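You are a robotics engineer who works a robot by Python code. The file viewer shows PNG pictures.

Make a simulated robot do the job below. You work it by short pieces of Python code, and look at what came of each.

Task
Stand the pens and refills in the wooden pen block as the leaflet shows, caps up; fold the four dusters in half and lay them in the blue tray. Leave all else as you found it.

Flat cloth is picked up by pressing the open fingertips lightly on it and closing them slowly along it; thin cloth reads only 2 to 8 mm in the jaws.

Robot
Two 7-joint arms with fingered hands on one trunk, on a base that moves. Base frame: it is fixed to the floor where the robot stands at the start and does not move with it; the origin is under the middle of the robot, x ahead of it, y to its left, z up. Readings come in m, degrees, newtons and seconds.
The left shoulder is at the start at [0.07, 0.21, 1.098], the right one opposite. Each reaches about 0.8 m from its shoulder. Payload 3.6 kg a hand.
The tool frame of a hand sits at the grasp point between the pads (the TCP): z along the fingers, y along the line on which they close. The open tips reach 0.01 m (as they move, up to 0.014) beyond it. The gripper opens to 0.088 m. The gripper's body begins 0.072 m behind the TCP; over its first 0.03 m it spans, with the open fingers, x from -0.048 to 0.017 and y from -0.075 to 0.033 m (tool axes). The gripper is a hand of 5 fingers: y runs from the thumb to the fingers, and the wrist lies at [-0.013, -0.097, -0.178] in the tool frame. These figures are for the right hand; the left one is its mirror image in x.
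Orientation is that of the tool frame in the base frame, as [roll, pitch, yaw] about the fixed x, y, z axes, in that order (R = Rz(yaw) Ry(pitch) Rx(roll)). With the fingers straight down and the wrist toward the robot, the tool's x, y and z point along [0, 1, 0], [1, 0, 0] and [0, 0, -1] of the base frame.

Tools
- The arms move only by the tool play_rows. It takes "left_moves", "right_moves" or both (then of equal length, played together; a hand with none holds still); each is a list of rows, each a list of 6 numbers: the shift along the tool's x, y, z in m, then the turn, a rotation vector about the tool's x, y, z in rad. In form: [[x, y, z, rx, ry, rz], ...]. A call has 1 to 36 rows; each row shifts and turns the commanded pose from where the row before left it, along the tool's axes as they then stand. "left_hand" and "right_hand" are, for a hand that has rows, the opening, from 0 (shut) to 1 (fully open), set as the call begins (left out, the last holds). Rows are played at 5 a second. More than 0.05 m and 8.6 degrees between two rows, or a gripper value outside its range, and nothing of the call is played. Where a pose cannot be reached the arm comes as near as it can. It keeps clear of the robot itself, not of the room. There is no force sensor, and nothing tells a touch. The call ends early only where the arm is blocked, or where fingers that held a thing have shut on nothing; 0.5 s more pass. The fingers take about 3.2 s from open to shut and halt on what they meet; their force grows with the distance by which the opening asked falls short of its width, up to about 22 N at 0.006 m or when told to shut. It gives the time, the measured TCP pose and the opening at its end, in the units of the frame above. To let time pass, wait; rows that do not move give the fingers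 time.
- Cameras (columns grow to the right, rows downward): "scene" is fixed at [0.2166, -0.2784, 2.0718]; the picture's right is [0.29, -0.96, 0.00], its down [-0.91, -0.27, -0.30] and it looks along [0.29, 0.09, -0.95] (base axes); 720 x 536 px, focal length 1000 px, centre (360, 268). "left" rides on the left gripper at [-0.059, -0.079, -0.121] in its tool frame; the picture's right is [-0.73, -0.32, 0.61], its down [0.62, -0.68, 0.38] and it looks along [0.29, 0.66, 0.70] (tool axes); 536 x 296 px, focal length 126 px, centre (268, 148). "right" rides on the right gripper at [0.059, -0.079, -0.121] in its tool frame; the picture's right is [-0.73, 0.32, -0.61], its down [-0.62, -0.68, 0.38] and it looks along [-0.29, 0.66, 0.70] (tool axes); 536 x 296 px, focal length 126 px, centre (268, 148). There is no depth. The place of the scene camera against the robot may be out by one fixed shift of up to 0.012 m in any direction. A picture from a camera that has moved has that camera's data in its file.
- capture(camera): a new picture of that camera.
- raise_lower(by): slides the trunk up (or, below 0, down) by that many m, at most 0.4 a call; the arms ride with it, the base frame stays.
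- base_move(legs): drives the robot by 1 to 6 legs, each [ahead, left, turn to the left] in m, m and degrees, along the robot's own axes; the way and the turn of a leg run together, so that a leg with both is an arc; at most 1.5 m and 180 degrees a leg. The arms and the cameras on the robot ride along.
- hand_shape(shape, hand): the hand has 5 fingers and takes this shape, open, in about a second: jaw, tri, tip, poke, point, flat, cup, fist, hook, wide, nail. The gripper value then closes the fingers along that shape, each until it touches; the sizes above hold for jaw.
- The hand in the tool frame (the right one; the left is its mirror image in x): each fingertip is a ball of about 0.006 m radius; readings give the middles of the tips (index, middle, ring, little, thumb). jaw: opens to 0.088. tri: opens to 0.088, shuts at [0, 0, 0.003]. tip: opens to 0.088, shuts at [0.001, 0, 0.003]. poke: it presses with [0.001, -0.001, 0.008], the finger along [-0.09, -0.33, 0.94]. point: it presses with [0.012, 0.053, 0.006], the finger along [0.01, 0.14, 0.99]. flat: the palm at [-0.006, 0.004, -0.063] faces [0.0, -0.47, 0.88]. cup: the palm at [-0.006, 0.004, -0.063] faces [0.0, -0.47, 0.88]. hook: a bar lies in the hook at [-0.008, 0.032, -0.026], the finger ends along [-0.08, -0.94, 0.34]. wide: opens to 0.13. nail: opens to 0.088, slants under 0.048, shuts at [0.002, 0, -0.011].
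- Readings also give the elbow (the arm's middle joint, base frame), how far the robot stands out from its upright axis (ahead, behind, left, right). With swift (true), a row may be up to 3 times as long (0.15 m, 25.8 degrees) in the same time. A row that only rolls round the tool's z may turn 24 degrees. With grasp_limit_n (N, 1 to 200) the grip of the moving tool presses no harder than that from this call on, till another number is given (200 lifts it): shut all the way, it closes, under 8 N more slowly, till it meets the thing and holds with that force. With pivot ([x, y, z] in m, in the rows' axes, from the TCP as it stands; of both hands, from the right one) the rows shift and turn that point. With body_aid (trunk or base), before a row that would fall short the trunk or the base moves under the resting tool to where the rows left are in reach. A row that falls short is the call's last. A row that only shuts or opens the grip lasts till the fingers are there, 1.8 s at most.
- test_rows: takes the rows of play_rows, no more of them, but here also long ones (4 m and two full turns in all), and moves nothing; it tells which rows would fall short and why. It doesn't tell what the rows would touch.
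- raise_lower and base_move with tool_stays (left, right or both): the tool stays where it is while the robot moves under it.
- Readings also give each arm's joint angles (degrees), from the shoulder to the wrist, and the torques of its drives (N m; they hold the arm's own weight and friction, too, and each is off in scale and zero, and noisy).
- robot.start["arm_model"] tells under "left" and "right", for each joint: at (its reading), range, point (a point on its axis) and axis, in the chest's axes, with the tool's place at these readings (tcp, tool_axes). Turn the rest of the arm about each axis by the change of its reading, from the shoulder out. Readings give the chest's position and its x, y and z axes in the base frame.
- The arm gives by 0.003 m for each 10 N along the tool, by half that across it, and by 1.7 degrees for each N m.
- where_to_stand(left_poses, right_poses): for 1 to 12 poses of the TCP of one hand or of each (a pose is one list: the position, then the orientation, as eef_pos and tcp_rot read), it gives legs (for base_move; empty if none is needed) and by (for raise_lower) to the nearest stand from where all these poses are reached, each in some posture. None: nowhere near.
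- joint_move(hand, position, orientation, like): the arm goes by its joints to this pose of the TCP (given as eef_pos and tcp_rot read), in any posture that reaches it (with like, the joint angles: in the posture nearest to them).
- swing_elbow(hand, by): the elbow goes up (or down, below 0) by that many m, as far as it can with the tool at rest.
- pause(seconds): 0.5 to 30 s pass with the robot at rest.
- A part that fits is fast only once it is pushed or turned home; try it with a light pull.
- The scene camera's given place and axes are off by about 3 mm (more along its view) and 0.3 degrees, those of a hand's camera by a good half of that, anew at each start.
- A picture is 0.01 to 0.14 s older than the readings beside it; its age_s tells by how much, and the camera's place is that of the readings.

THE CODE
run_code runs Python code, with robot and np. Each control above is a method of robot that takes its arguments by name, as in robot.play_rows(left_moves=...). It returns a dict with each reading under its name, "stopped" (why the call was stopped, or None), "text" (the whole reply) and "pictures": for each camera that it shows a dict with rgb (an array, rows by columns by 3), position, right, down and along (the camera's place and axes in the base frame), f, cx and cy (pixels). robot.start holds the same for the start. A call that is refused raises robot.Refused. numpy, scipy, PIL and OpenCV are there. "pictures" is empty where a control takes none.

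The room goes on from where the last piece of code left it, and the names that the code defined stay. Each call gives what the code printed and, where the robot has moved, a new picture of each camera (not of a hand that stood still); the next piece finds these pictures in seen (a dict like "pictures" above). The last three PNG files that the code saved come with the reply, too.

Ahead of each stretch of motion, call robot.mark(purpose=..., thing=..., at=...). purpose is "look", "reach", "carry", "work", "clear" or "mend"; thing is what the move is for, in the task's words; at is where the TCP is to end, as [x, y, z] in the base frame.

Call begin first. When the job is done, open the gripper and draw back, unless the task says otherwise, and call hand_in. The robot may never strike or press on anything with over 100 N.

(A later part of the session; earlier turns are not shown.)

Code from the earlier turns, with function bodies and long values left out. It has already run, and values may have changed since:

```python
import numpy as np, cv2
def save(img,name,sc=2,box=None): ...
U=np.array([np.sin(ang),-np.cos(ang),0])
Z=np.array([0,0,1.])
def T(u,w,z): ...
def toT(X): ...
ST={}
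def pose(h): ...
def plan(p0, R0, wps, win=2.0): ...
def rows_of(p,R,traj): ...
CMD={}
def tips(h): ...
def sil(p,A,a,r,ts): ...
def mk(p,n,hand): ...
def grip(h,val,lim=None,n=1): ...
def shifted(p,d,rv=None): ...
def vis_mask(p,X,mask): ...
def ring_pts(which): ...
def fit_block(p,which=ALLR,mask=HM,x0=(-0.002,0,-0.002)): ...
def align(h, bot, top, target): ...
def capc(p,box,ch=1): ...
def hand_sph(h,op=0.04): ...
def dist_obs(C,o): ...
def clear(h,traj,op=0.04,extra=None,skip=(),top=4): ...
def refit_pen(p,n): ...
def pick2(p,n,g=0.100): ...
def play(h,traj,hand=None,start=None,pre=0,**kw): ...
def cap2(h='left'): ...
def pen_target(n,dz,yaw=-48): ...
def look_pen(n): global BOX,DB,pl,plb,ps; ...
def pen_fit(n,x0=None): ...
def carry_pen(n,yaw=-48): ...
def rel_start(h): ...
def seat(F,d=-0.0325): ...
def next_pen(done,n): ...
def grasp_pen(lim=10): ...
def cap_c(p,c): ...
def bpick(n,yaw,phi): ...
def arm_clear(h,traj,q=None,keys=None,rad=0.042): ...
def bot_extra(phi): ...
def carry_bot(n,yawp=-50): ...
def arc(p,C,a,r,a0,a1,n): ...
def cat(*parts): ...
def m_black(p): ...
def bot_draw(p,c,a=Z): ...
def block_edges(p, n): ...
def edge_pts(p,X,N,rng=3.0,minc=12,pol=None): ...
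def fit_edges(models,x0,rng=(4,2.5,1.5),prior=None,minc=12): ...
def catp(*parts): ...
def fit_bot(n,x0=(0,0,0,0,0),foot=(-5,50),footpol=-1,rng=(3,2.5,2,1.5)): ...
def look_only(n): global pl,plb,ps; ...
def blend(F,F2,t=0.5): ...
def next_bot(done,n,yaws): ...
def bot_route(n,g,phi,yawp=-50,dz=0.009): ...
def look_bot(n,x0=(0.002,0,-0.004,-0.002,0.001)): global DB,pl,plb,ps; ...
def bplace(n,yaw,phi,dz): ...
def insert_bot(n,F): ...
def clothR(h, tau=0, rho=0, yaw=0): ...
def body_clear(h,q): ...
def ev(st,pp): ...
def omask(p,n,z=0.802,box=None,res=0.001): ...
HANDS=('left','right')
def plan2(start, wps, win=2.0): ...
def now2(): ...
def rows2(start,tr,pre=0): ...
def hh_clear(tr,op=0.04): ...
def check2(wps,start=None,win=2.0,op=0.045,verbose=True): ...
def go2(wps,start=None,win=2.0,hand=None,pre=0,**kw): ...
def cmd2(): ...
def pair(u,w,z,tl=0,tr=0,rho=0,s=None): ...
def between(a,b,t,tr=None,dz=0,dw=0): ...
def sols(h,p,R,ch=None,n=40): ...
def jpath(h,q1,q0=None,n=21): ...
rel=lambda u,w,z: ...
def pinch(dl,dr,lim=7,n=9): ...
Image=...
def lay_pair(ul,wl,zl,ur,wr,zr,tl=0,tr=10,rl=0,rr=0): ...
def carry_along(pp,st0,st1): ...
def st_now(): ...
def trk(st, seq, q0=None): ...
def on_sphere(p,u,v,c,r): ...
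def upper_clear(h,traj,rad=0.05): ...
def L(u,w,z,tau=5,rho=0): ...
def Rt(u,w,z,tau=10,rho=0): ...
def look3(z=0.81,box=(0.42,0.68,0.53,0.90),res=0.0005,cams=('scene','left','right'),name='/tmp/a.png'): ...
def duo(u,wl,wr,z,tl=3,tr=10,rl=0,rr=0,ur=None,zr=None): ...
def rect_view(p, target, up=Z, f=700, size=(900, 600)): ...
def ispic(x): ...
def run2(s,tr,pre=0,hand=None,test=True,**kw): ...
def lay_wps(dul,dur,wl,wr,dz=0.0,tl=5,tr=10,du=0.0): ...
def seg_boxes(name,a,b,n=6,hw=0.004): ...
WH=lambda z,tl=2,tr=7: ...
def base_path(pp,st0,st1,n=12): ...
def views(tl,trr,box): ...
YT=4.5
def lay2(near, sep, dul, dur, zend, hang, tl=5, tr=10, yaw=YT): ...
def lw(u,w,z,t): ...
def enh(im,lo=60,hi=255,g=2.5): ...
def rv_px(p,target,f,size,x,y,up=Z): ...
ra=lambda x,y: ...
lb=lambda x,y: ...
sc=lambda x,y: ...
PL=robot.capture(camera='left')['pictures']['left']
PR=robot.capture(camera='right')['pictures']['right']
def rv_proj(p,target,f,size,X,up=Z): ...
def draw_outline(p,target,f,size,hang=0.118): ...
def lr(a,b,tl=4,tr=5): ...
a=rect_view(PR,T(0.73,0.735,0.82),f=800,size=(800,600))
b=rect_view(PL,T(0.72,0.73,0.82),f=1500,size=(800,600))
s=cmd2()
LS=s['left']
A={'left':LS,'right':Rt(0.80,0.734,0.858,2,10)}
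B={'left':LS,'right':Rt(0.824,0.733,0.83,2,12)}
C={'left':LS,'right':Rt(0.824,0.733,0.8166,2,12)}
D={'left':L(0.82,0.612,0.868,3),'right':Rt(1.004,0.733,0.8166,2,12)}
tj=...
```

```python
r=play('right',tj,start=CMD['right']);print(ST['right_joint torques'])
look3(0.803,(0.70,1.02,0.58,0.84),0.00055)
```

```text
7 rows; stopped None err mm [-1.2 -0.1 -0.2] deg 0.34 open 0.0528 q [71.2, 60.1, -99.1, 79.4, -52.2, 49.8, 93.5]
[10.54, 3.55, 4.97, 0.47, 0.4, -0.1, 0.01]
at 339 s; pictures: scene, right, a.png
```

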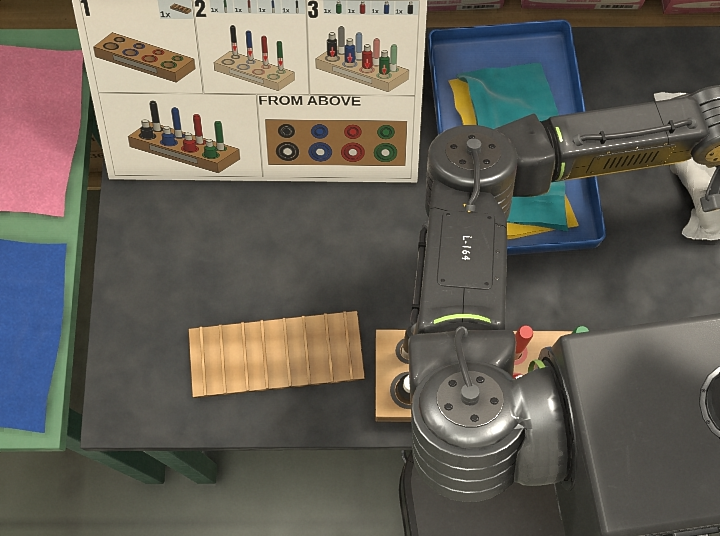

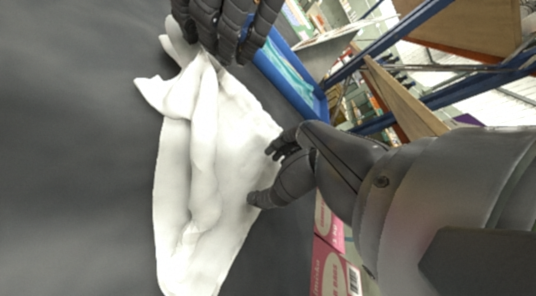

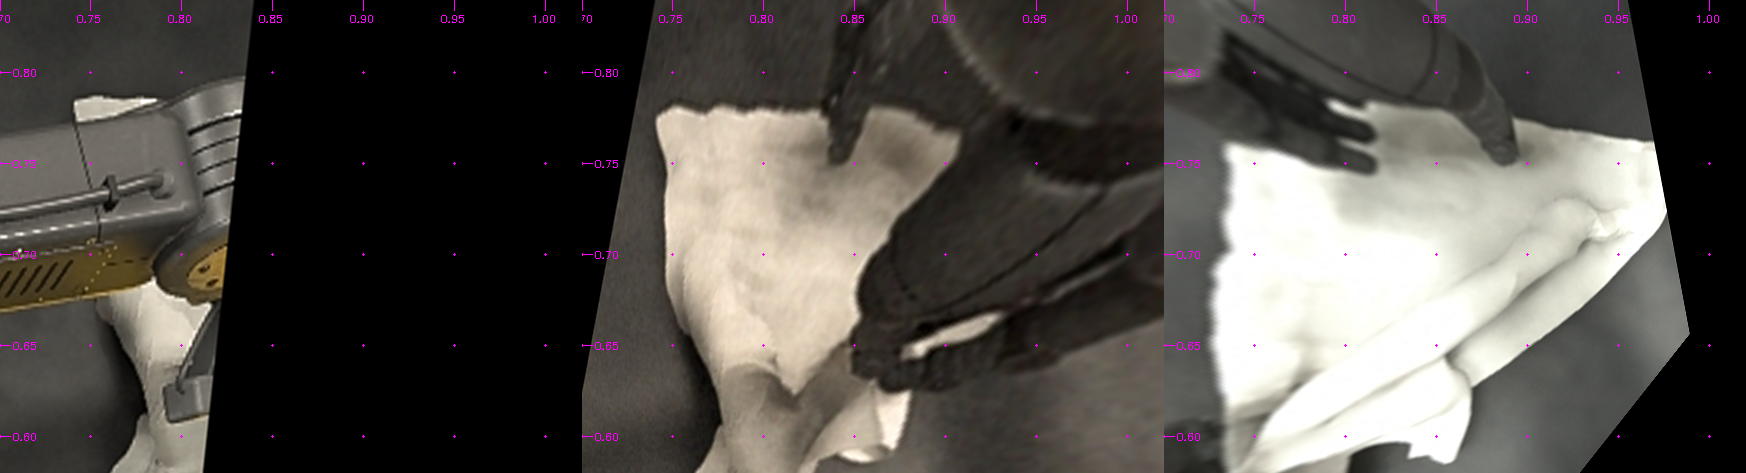

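```python
tj=plan(*CMD['right'],[(*Rt(0.8625,0.745,0.816,2,-0.8),0.01),(*Rt(0.8625,0.745,0.8096,2,-0.8),0.005)],1.0)
r=play('right',tj,start=CMD['right']);print(ST['right_joint torques'],toT(pose('right')[0]))
zc=float(np.clip(pose('right')[0][2]-0.0015,0.8085,0.8105));print(zc)
robot.mark(purpose='work',thing='pinch the far middle of the white duster',at=[float(x) for x in T(0.845,0.745,zc)])
tj=[Rt(0.8625-0.018*min(1,(i+1)/9),0.745,zc,2,-0.8) for i in range(10)]
r=play('right',tj,start=CMD['right'],hand=0.0,grasp_limit_n=14);print(ST['time_s'],ST['right_joint torques'],ST['right_fingertips'],toT(pose('right')[0]))
look3(0.803,(0.70,1.02,0.58,0.84),0.00055)
a=rect_view(PR,T(0.85,0.745,0.81),f=800,size=(800,600));b=rect_view(PL,T(0.85,0.745,0.81),f=1300,size=(800,600));Image.fromarray(np.hstack([a,b])).save('/tmp/b.png')
```

```text
4 rows; stopped None err mm [-1.6 -0.3  1.2] deg 0.36 open 0.0528 q [68.9, 58.5, -98.9, 77.2, -51.4, 48.6, 91.6]
[10.66, 3.39, 3.87, 0.99, 0.23, -0.08, 0.04] [0.8609 0.7447 0.8108]
0.8093
10 rows; stopped None err mm [-2.2 -0.1  1.6] deg 0.4 open 0.0093 q [69.4, 57.0, -99.4, 78.5, -52.7, 47.0, 94.4]
342.5 [9.88, 4.33, 3.68, 0.04, -0.02, 0.07, -0.06] [[0.006, 0.0033, 0.0035], [-0.0102, -0.002, 0.0034], [-0.0227, -0.002, 0.0011], [-0.0365, 0.0354, -0.0107], [0.0002, -0.023, 0.0025]] [0.8423 0.7449 0.8109]
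at 343 s; pictures: scene, right, a.png, b.png
```

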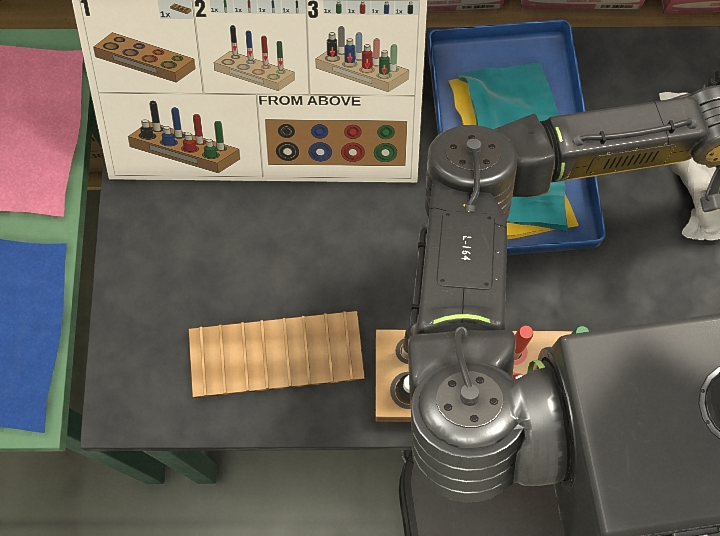

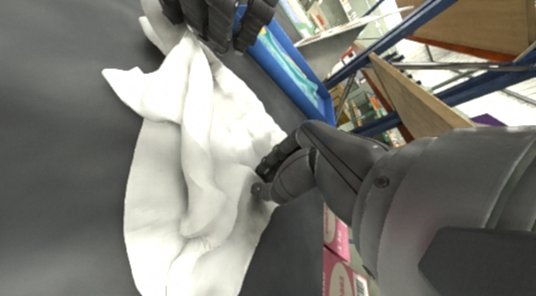

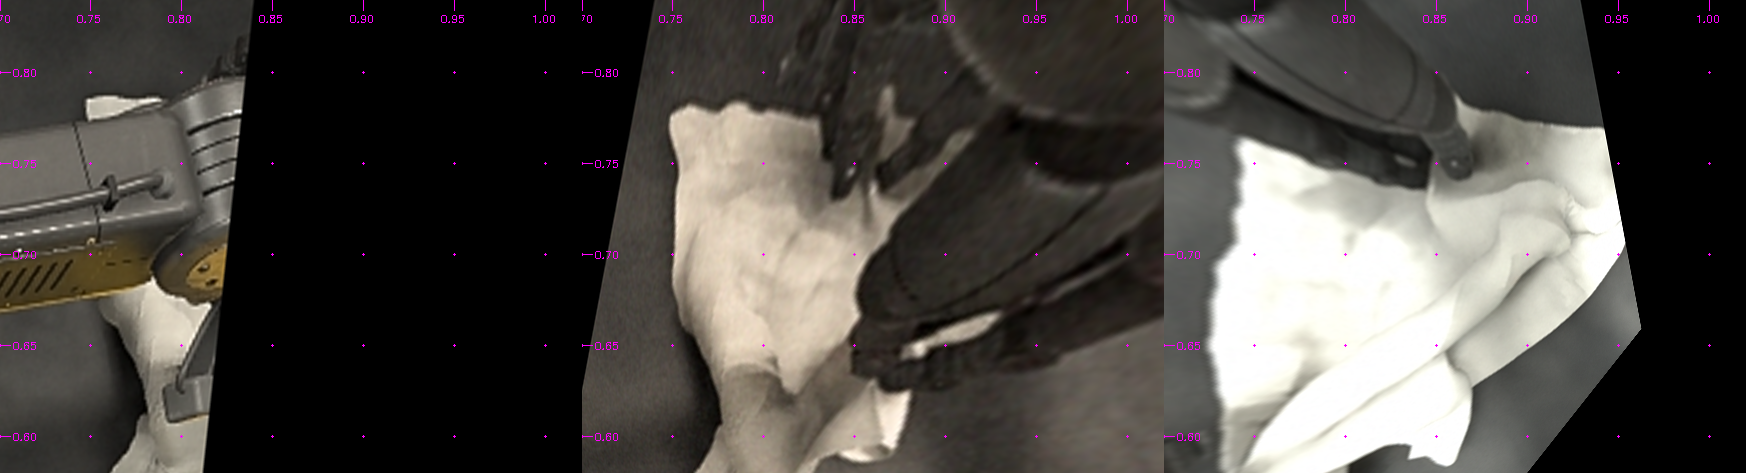

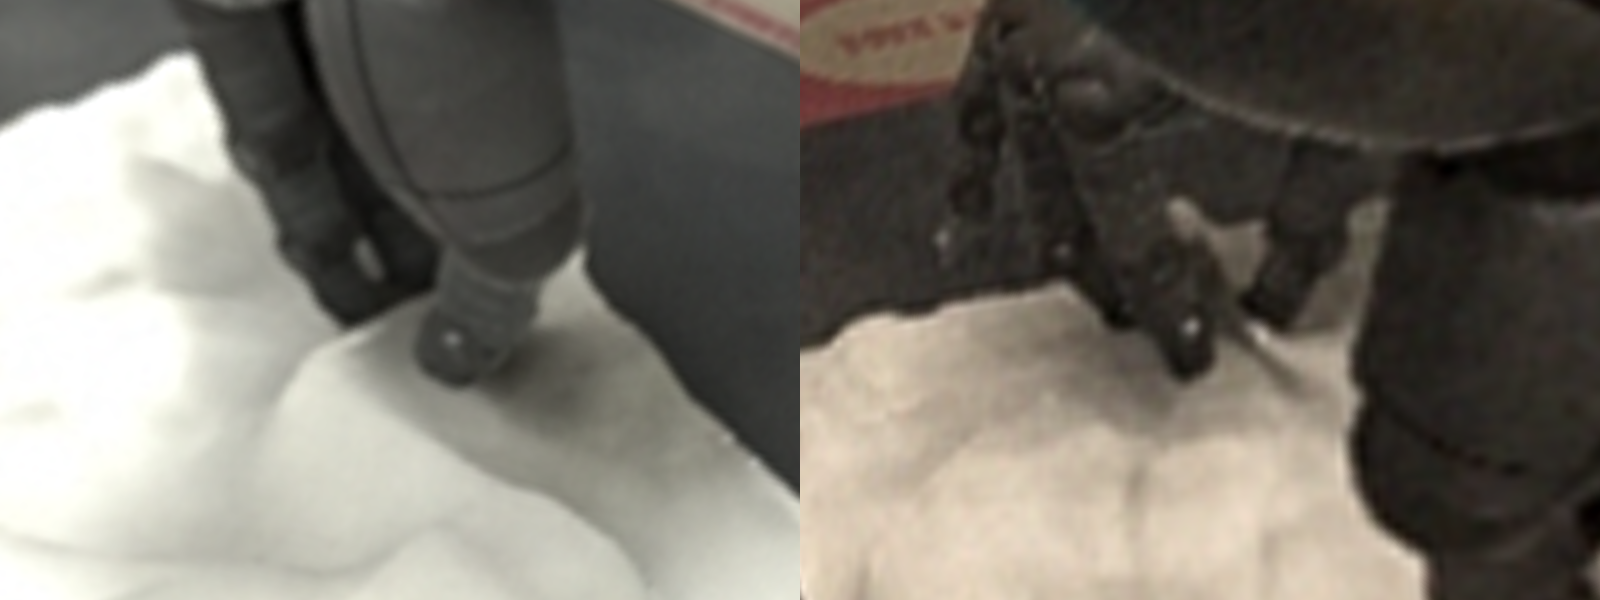

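```python
p_,R_=CMD['right'];tj=[(p_+Z*0.0011+U*0.002,R_)]*4
r=play('right',tj,start=CMD['right'],hand=0.0,grasp_limit_n=20);print(ST['time_s'],ST['right_joint torques'],ST['right_fingertips'],toT(pose('right')[0]))
look3(0.803,(0.70,1.02,0.58,0.84),0.00055)
a=rect_view(PR,T(0.85,0.745,0.81),f=800,size=(800,600));b=rect_view(PL,T(0.85,0.745,0.81),f=1300,size=(800,600));Image.fromarray(np.hstack([a,b])).save('/tmp/b.png')
```

```text
4 rows; stopped None err mm [-1.1 -0.2  0.2] deg 0.36 open 0.0 q [69.4, 57.3, -99.4, 78.4, -52.7, 47.2, 94.1]
343.8 [11.04, 3.1, 4.44, 0.74, 0.35, -0.03, 0.02] [[0.0041, -0.0027, 0.001], [-0.009, -0.0054, 0.002], [-0.0227, -0.002, 0.0011], [-0.0366, 0.0323, -0.0099], [0.0005, -0.0116, 0.0007]] [0.8454 0.7448 0.8106]
at 344 s; pictures: scene, right, a.png, b.png
```

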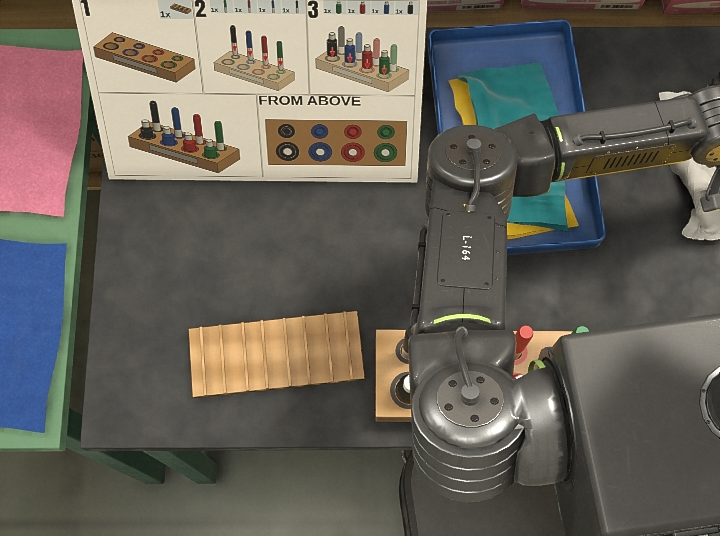

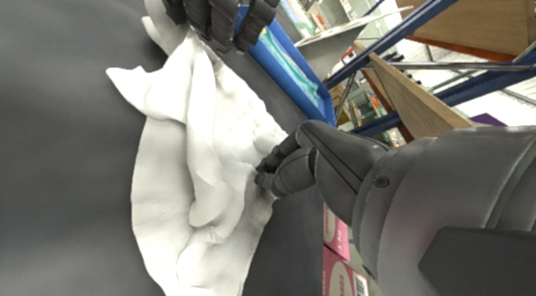

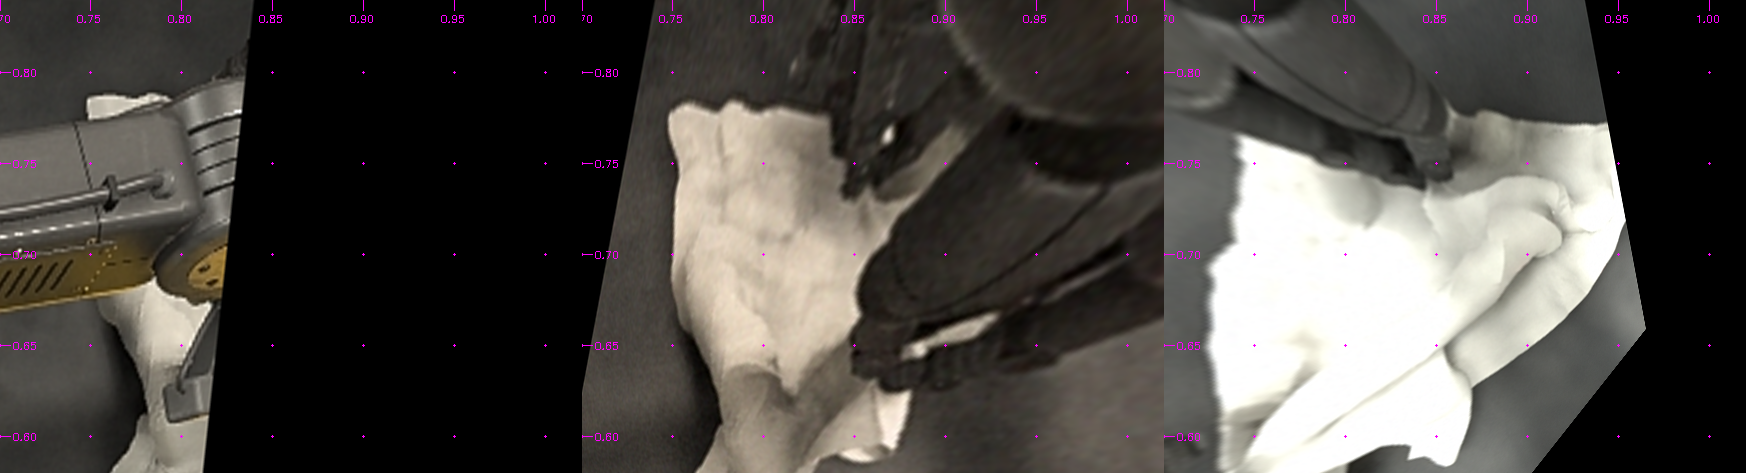

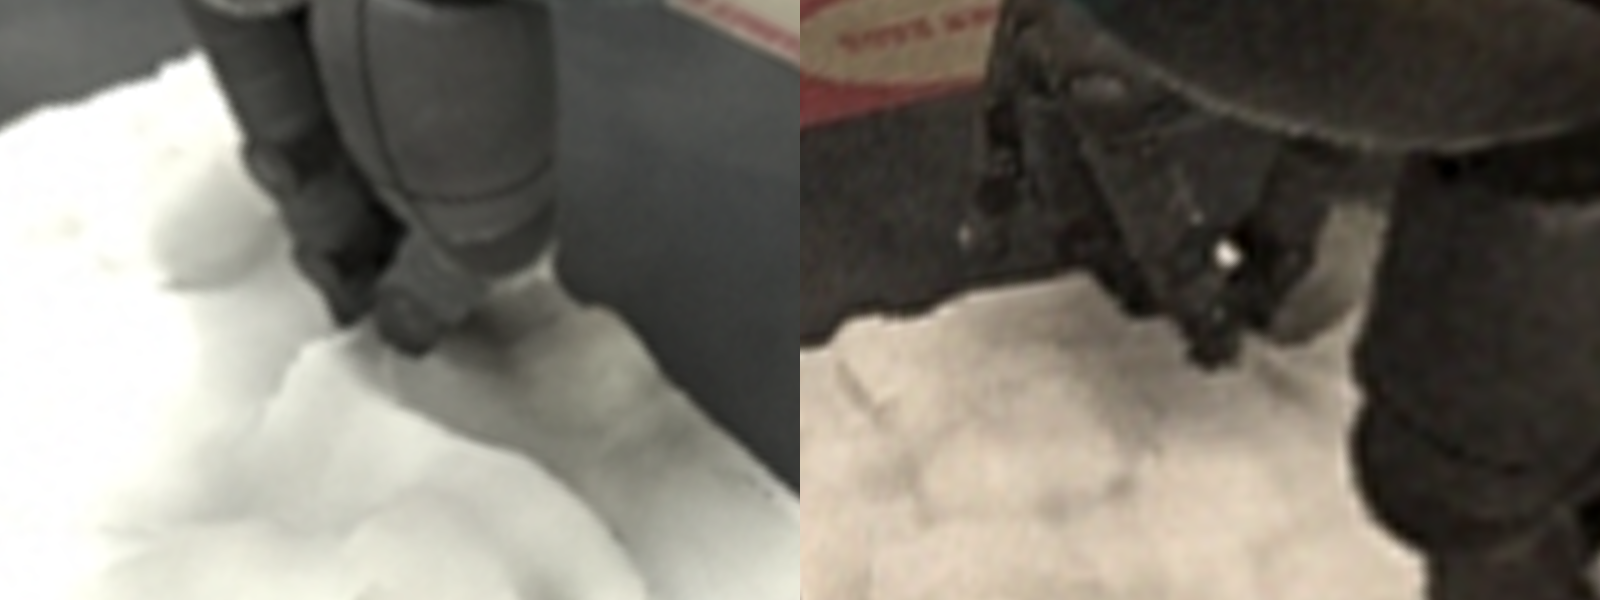

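```python
robot.mark(purpose='carry',thing='white duster, folded in half, to the blue tray',at=[float(x) for x in T(0.48,0.80,0.835)])
s=cmd2();A={'left':L(0.817,0.61,0.873,3),'right':Rt(0.84,0.752,0.85,3,0)}
r=run2(s,plan2(s,[(A,0.009)],1.0))
PL=robot.capture(camera='left')['pictures']['left'];PR=robot.capture(camera='right')['pictures']['right']
a=rect_view(PR,T(0.84,0.745,0.83),f=600,size=(800,600));b=rect_view(PL,T(0.84,0.745,0.83),f=900,size=(800,600));Image.fromarray(np.hstack([a,b])).save('/tmp/b.png')
```

```text
6 rows; stopped None t 345.5
    left [0.8179 0.6109 0.8724] err [ 0.9  0.9 -0.6] open 0.0 q [66.9, -5.5, -92.5, 81.0, 72.2, -49.5, -13.5] tips [[-0.0065, 0.0083, 0.0029], [0.0093, -0.0041, 0.002], [-0.0013, -0.0011, 0.0012]]
    right [0.8388 0.7511 0.8499] err [-1.2 -0.9 -0.1] open 0.0 q [74.9, 59.1, -100.0, 83.3, -56.4, 48.8, 100.9] tips [[0.0054, -0.0007, 0.0021], [-0.009, -0.0054, 0.002], [0.0011, -0.0102, 0.0006]]
at 346 s; pictures: scene, right, left, b.png
```

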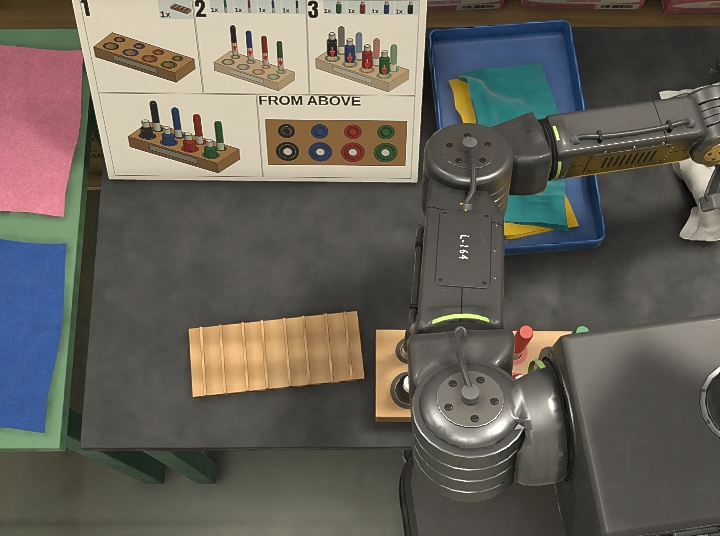

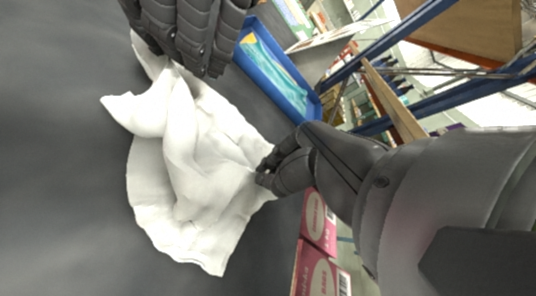

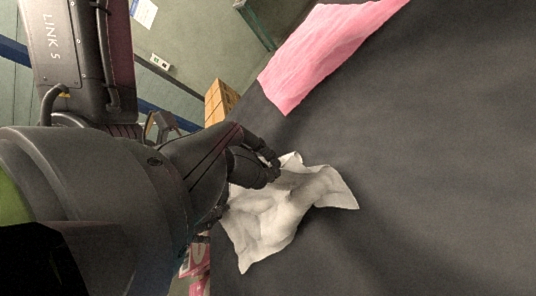

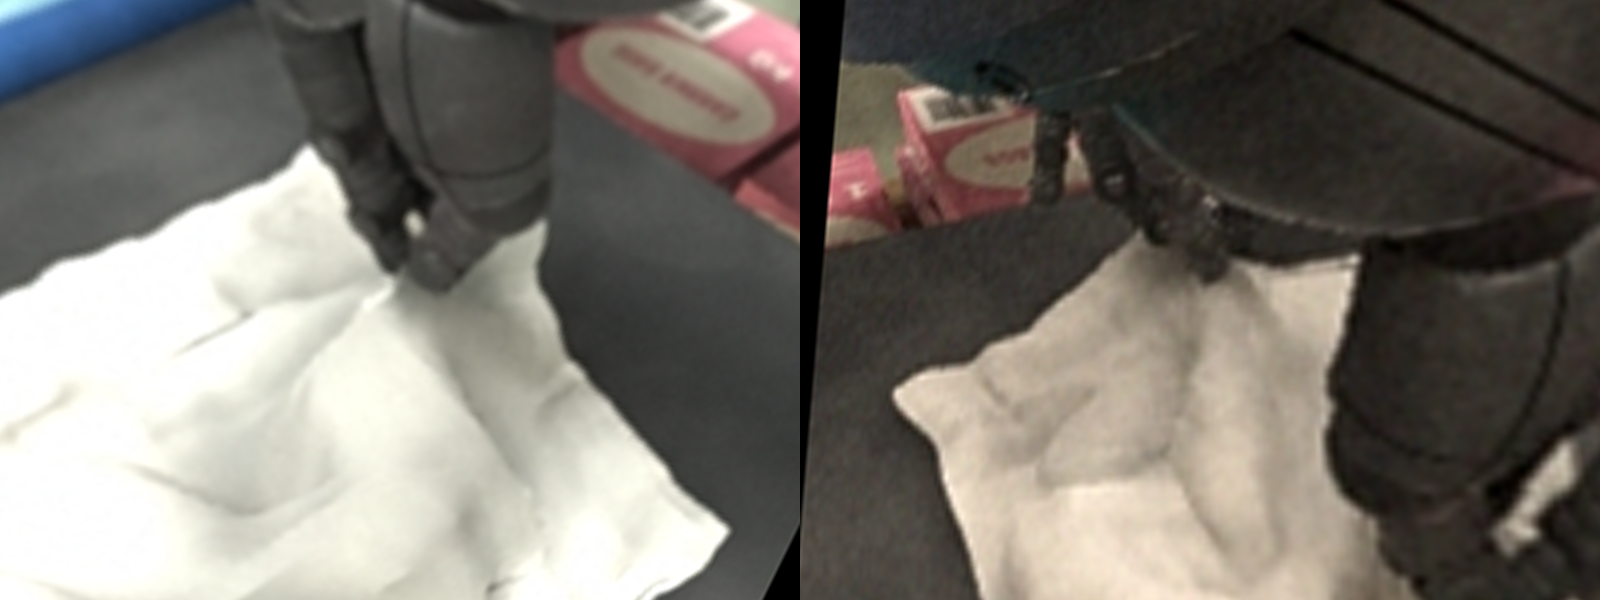

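```python
LW=lay2((0.493,0.622),0.177,-0.002,-0.006,0.833,0.135)
s=cmd2()
A={'left':L(0.80,0.607,0.915,4),'right':Rt(0.812,0.775,0.91,6,0)}
B={h:(LW[0][0][h][0]+U*0.02,LW[0][0][h][1]) for h in HANDS}
wps=[(A,0.016),(between(A,B,0.5,dz=0.02),0.02),(B,0.02)]
if check2(wps,start=s,op=0.01,win=1.5): r=go2(wps,start=s,win=1.5)
print(ST['right_fingertips'])
PS=robot.capture(camera='scene')['pictures']['scene'];PL=robot.capture(camera='left')['pictures']['left'];PR=robot.capture(camera='right')['pictures']['right']
pl_,pr_=pose('left')[0]-Z*0.006,pose('right')[0]-Z*0.006+U*0.007;ax=(pr_-pl_)/np.linalg.norm(pr_-pl_);mid_=(pl_+pr_)/2-Z*0.06
Image.fromarray(draw_outline(PL,mid_,700,(900,750))).save('/tmp/b.png');Image.fromarray(draw_outline(PR,mid_,500,(1200,600))).save('/tmp/c.png')
save(PS['rgb'],'/tmp/a.png',4,(560,0,720,240))
```

```text
13 rows: every row is in reach hand-hand 0.067
    left [(0.133, 'trayR1', 12, 2), (0.135, 'trayR0', 12, 2), (0.136, 'trayR2', 12, 2)] ((0.146, 'pen_blue', 0), array([ 76.,  12., -84.,  97.,  79., -57., -11.]))
    right [(0.02, 'shelf', 12, 20), (0.131, 'trayR4', 12, 0), (0.133, 'trayR5', 12, 0)] ((0.035, 'shelf', 12), array([ 88.,  40., -97.,  75., -61.,  53., 114.]))
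13 rows; stopped None t 348.7
    left [0.7197 0.649  0.9679] err [ 1.2  0.8 -0.1] 0.32 open 0.0 q [76.5, 11.6, -84.4, 97.3, 79.0, -57.0, -11.2] tq [13.01, -0.11, 6.96, 2.49, -0.06, 0.51, -0.06]
    right [0.6992 0.8236 0.9687] err [-1.4 -0.7  0.7] 0.34 open 0.0 q [88.1, 40.4, -96.7, 76.9, -62.4, 53.0, 115.6] tq [13.9, 0.1, 5.16, 0.35, 0.2, -0.41, 0.04]
[[0.0054, -0.0007, 0.0021], [-0.009, -0.0054, 0.002], [-0.0227, -0.002, 0.0011], [-0.0366, 0.0323, -0.0099], [0.0011, -0.0102, 0.0006]]
at 349 s; pictures: scene, right, left, b.png, c.png, a.png
```

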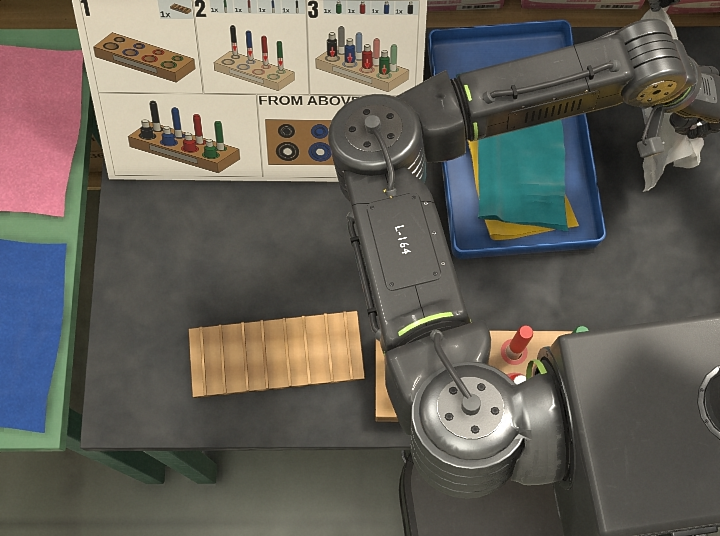

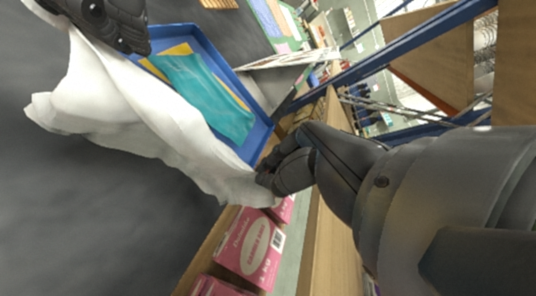

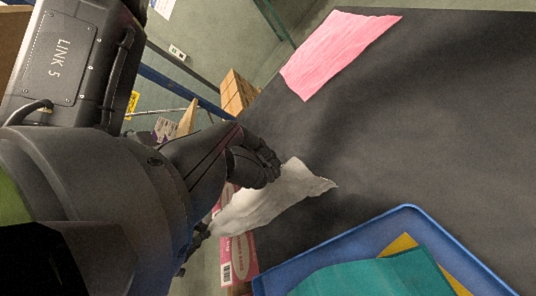

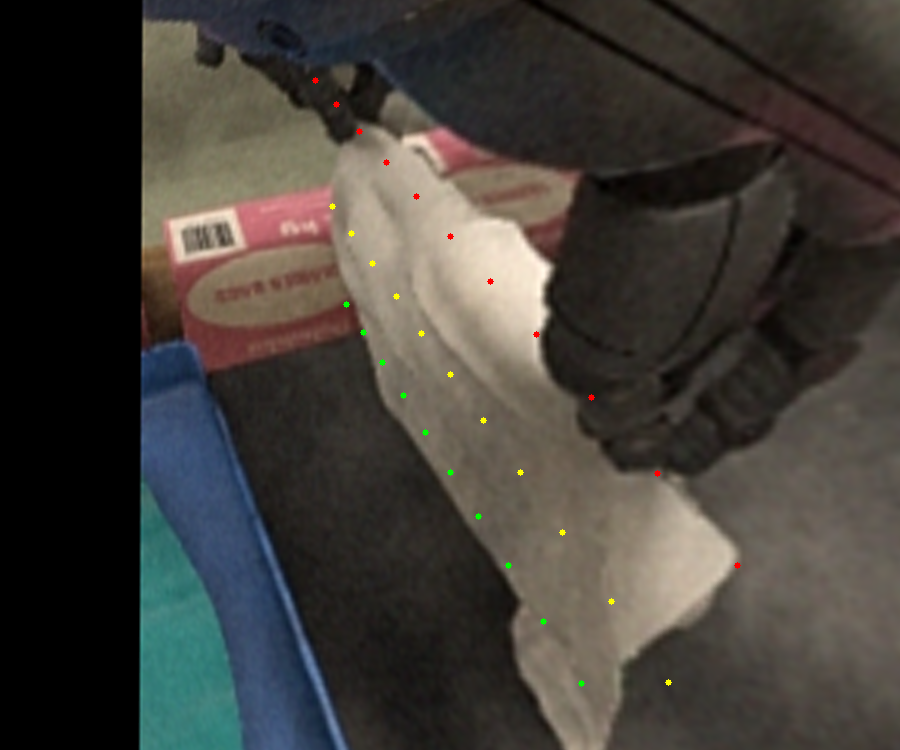

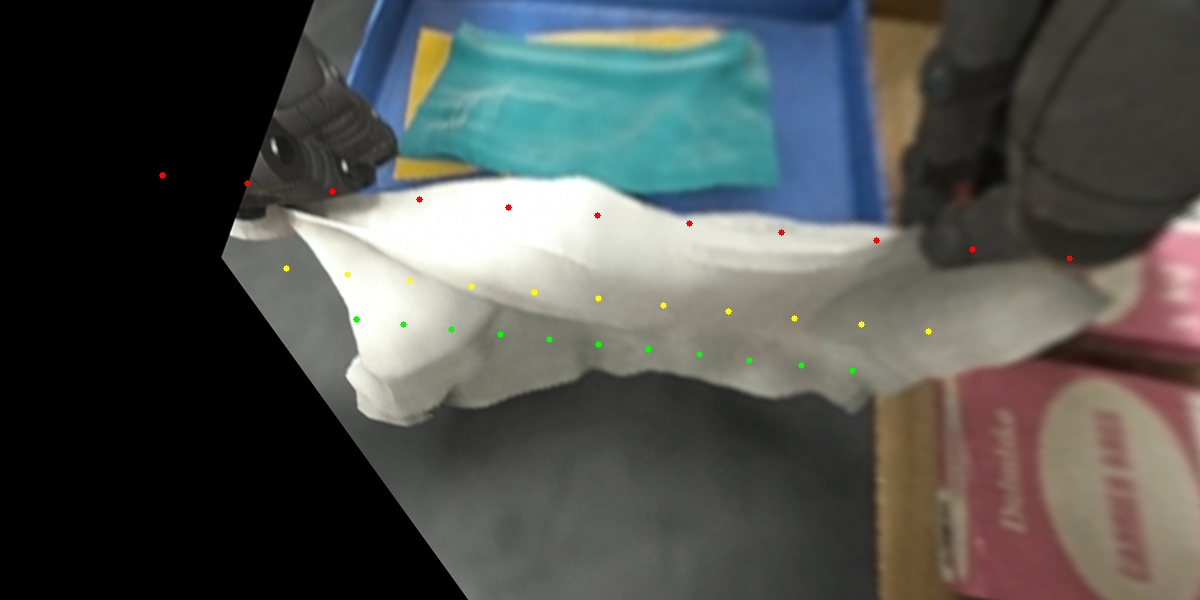

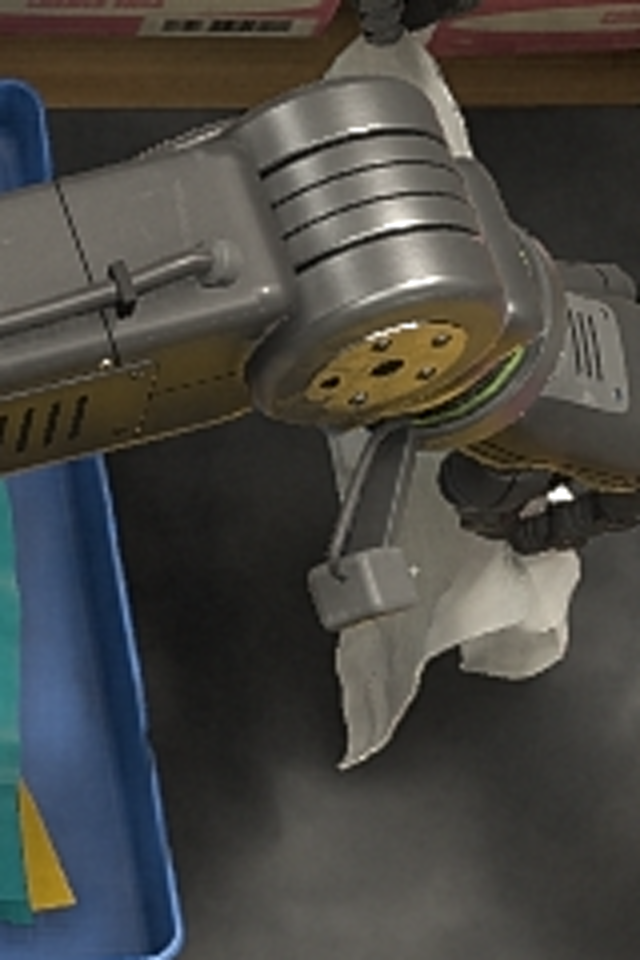

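```python
def lay3(near,sep,dul,dur,zend,hang,tl=5,tr=10,yaw=YT,b0=-0.01):
    ca,sa=np.cos(np.radians(yaw)),np.sin(np.radians(yaw));k=hang/0.126
    P=[(0.18,0.114,1,0.022),(0.15,0.107,0.9,0.02),(0.125,0.101,0.65,0.02),(0.098,0.089,0.4,0.02),(0.072,0.073,0.2,0.02),(0.045,0.052,0.1,0.02),(0.019,0.026,0,0.02),(0,0,0,0.018)];out=[]
    for a,z,b,v in P:
        d={}
        for h,du,dw,t in(('left',dul,0,tl),('right',dur,sep,tr)):
            x,y=a*k+du,b*b0+dw;d[h]=(T(near[0]+x*ca-y*sa,near[1]+x*sa+y*ca,zend+z*k),clothR(h,t,0,yaw))
        out.append((d,v))
    return out
LW=lay3((0.493,0.624),0.178,-0.002,-0.006,0.833,0.135)
s=cmd2()
if check2(LW,start=s,op=0.012,win=1.5): r=go2(LW,start=s,win=1.5)
look3(0.818,(0.40,0.68,0.53,0.90))
```

```text
16 rows: every row is in reach hand-hand 0.067
    left [(0.013, 'trayL1', 15, 5), (0.016, 'trayL0', 15, 5), (0.03, 'trayL2', 15, 5)] ((0.093, 'leaflet', 15), array([ 61.,  47., -88., 105.,  88., -45., -46.]))
    right [(0.012, 'trayL4', 15, 3), (0.018, 'trayL3', 15, 3), (0.018, 'trayL5', 15, 1)] ((0.038, 'shelf', 0), array([ 73.,  -0., -99.,  40., -66.,  41., 116.]))
16 rows; stopped None t 354.6
    left [0.492  0.6253 0.8322] err [ 1.   1.5 -0.8] 0.41 open 0.0 q [60.2, 47.0, -87.0, 105.0, 87.7, -45.4, -46.4] tq [10.76, 2.35, 6.2, 3.15, 0.17, 0.37, -0.07]
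    right [0.471  0.8005 0.8324] err [-2.1 -0.5 -0.6] 0.36 open 0.0 q [73.4, 0.0, -100.3, 41.9, -66.2, 39.9, 117.7] tq [15.52, -0.47, 3.4, 0.84, 0.18, -0.32, 0.02]
at 355 s; pictures: scene, right, left, a.png
```

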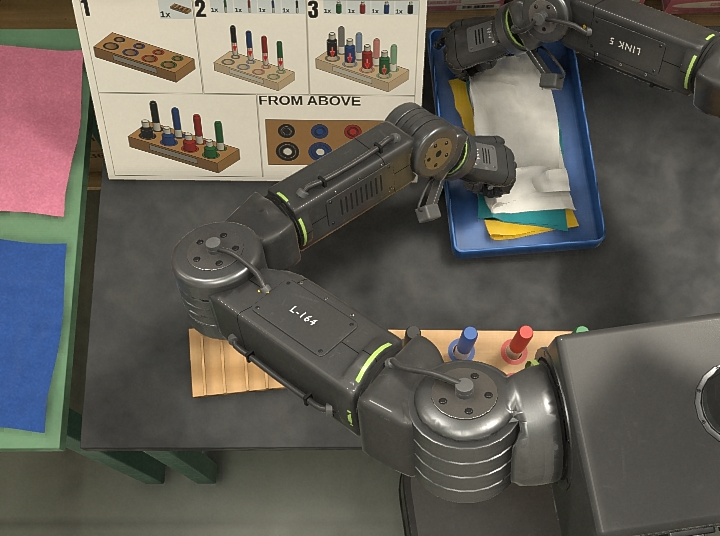

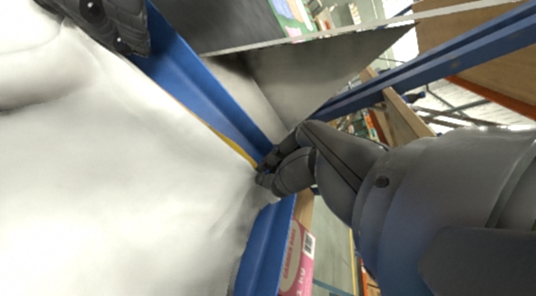

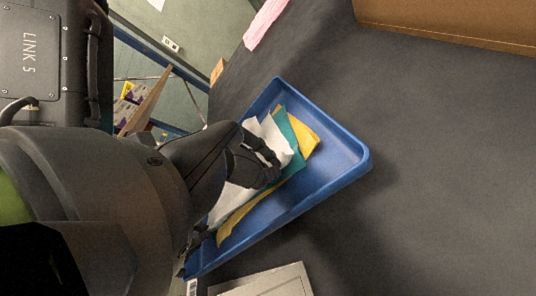

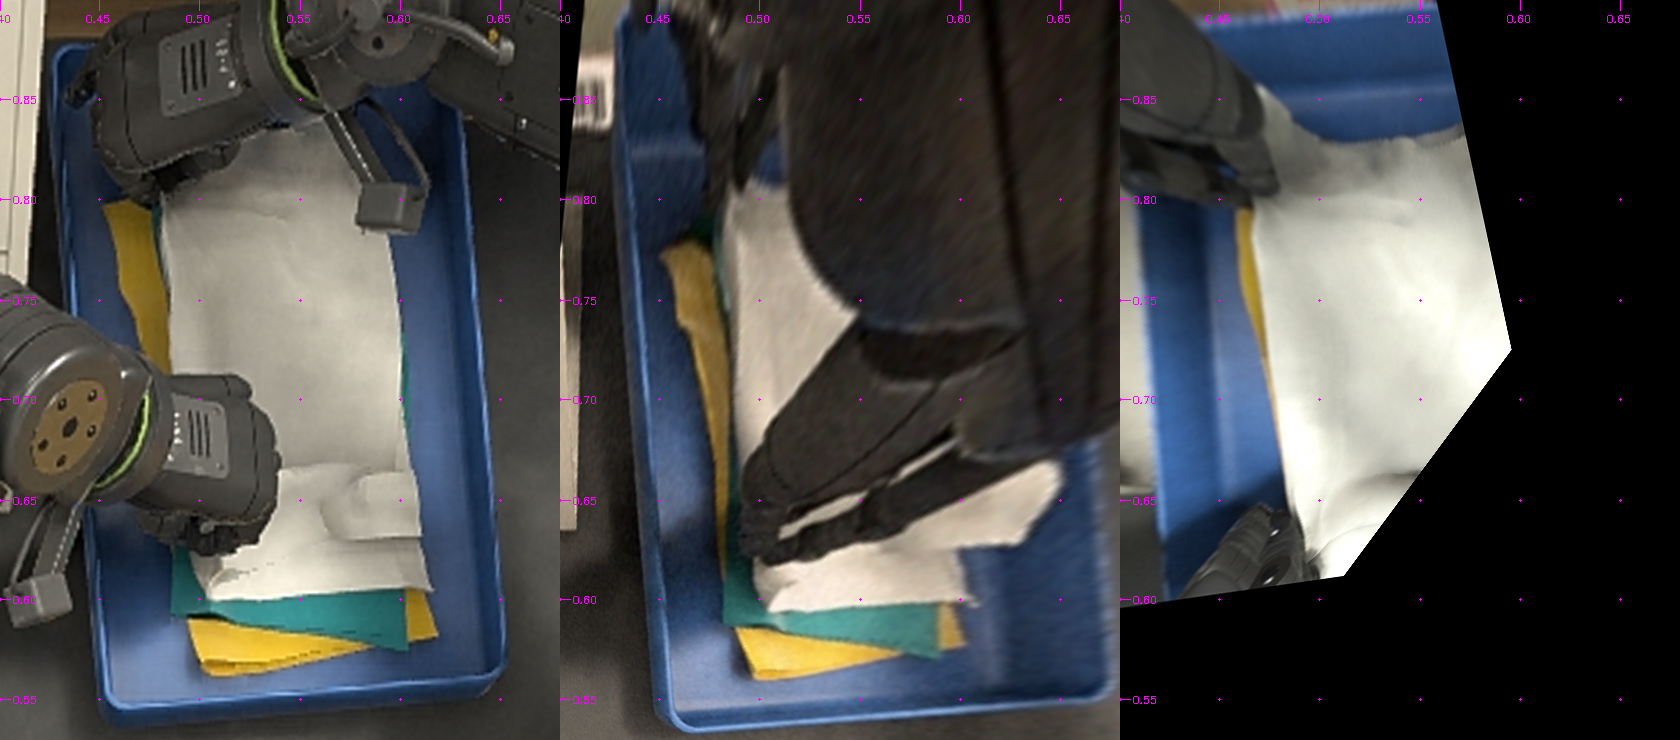

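```python
save(PS['rgb'],'/tmp/a.png',10,(480,145,600,230))
a=rect_view(PL,T(0.57,0.63,0.82),f=1500,size=(900,700));Image.fromarray(np.hstack([a,enh(a,100,g=1.8)])).save('/tmp/b.png')
save(PR['rgb'],'/tmp/c.png',4,(0,0,280,296))
```

```text
at 355 s; pictures: a.png, b.png, c.png
```

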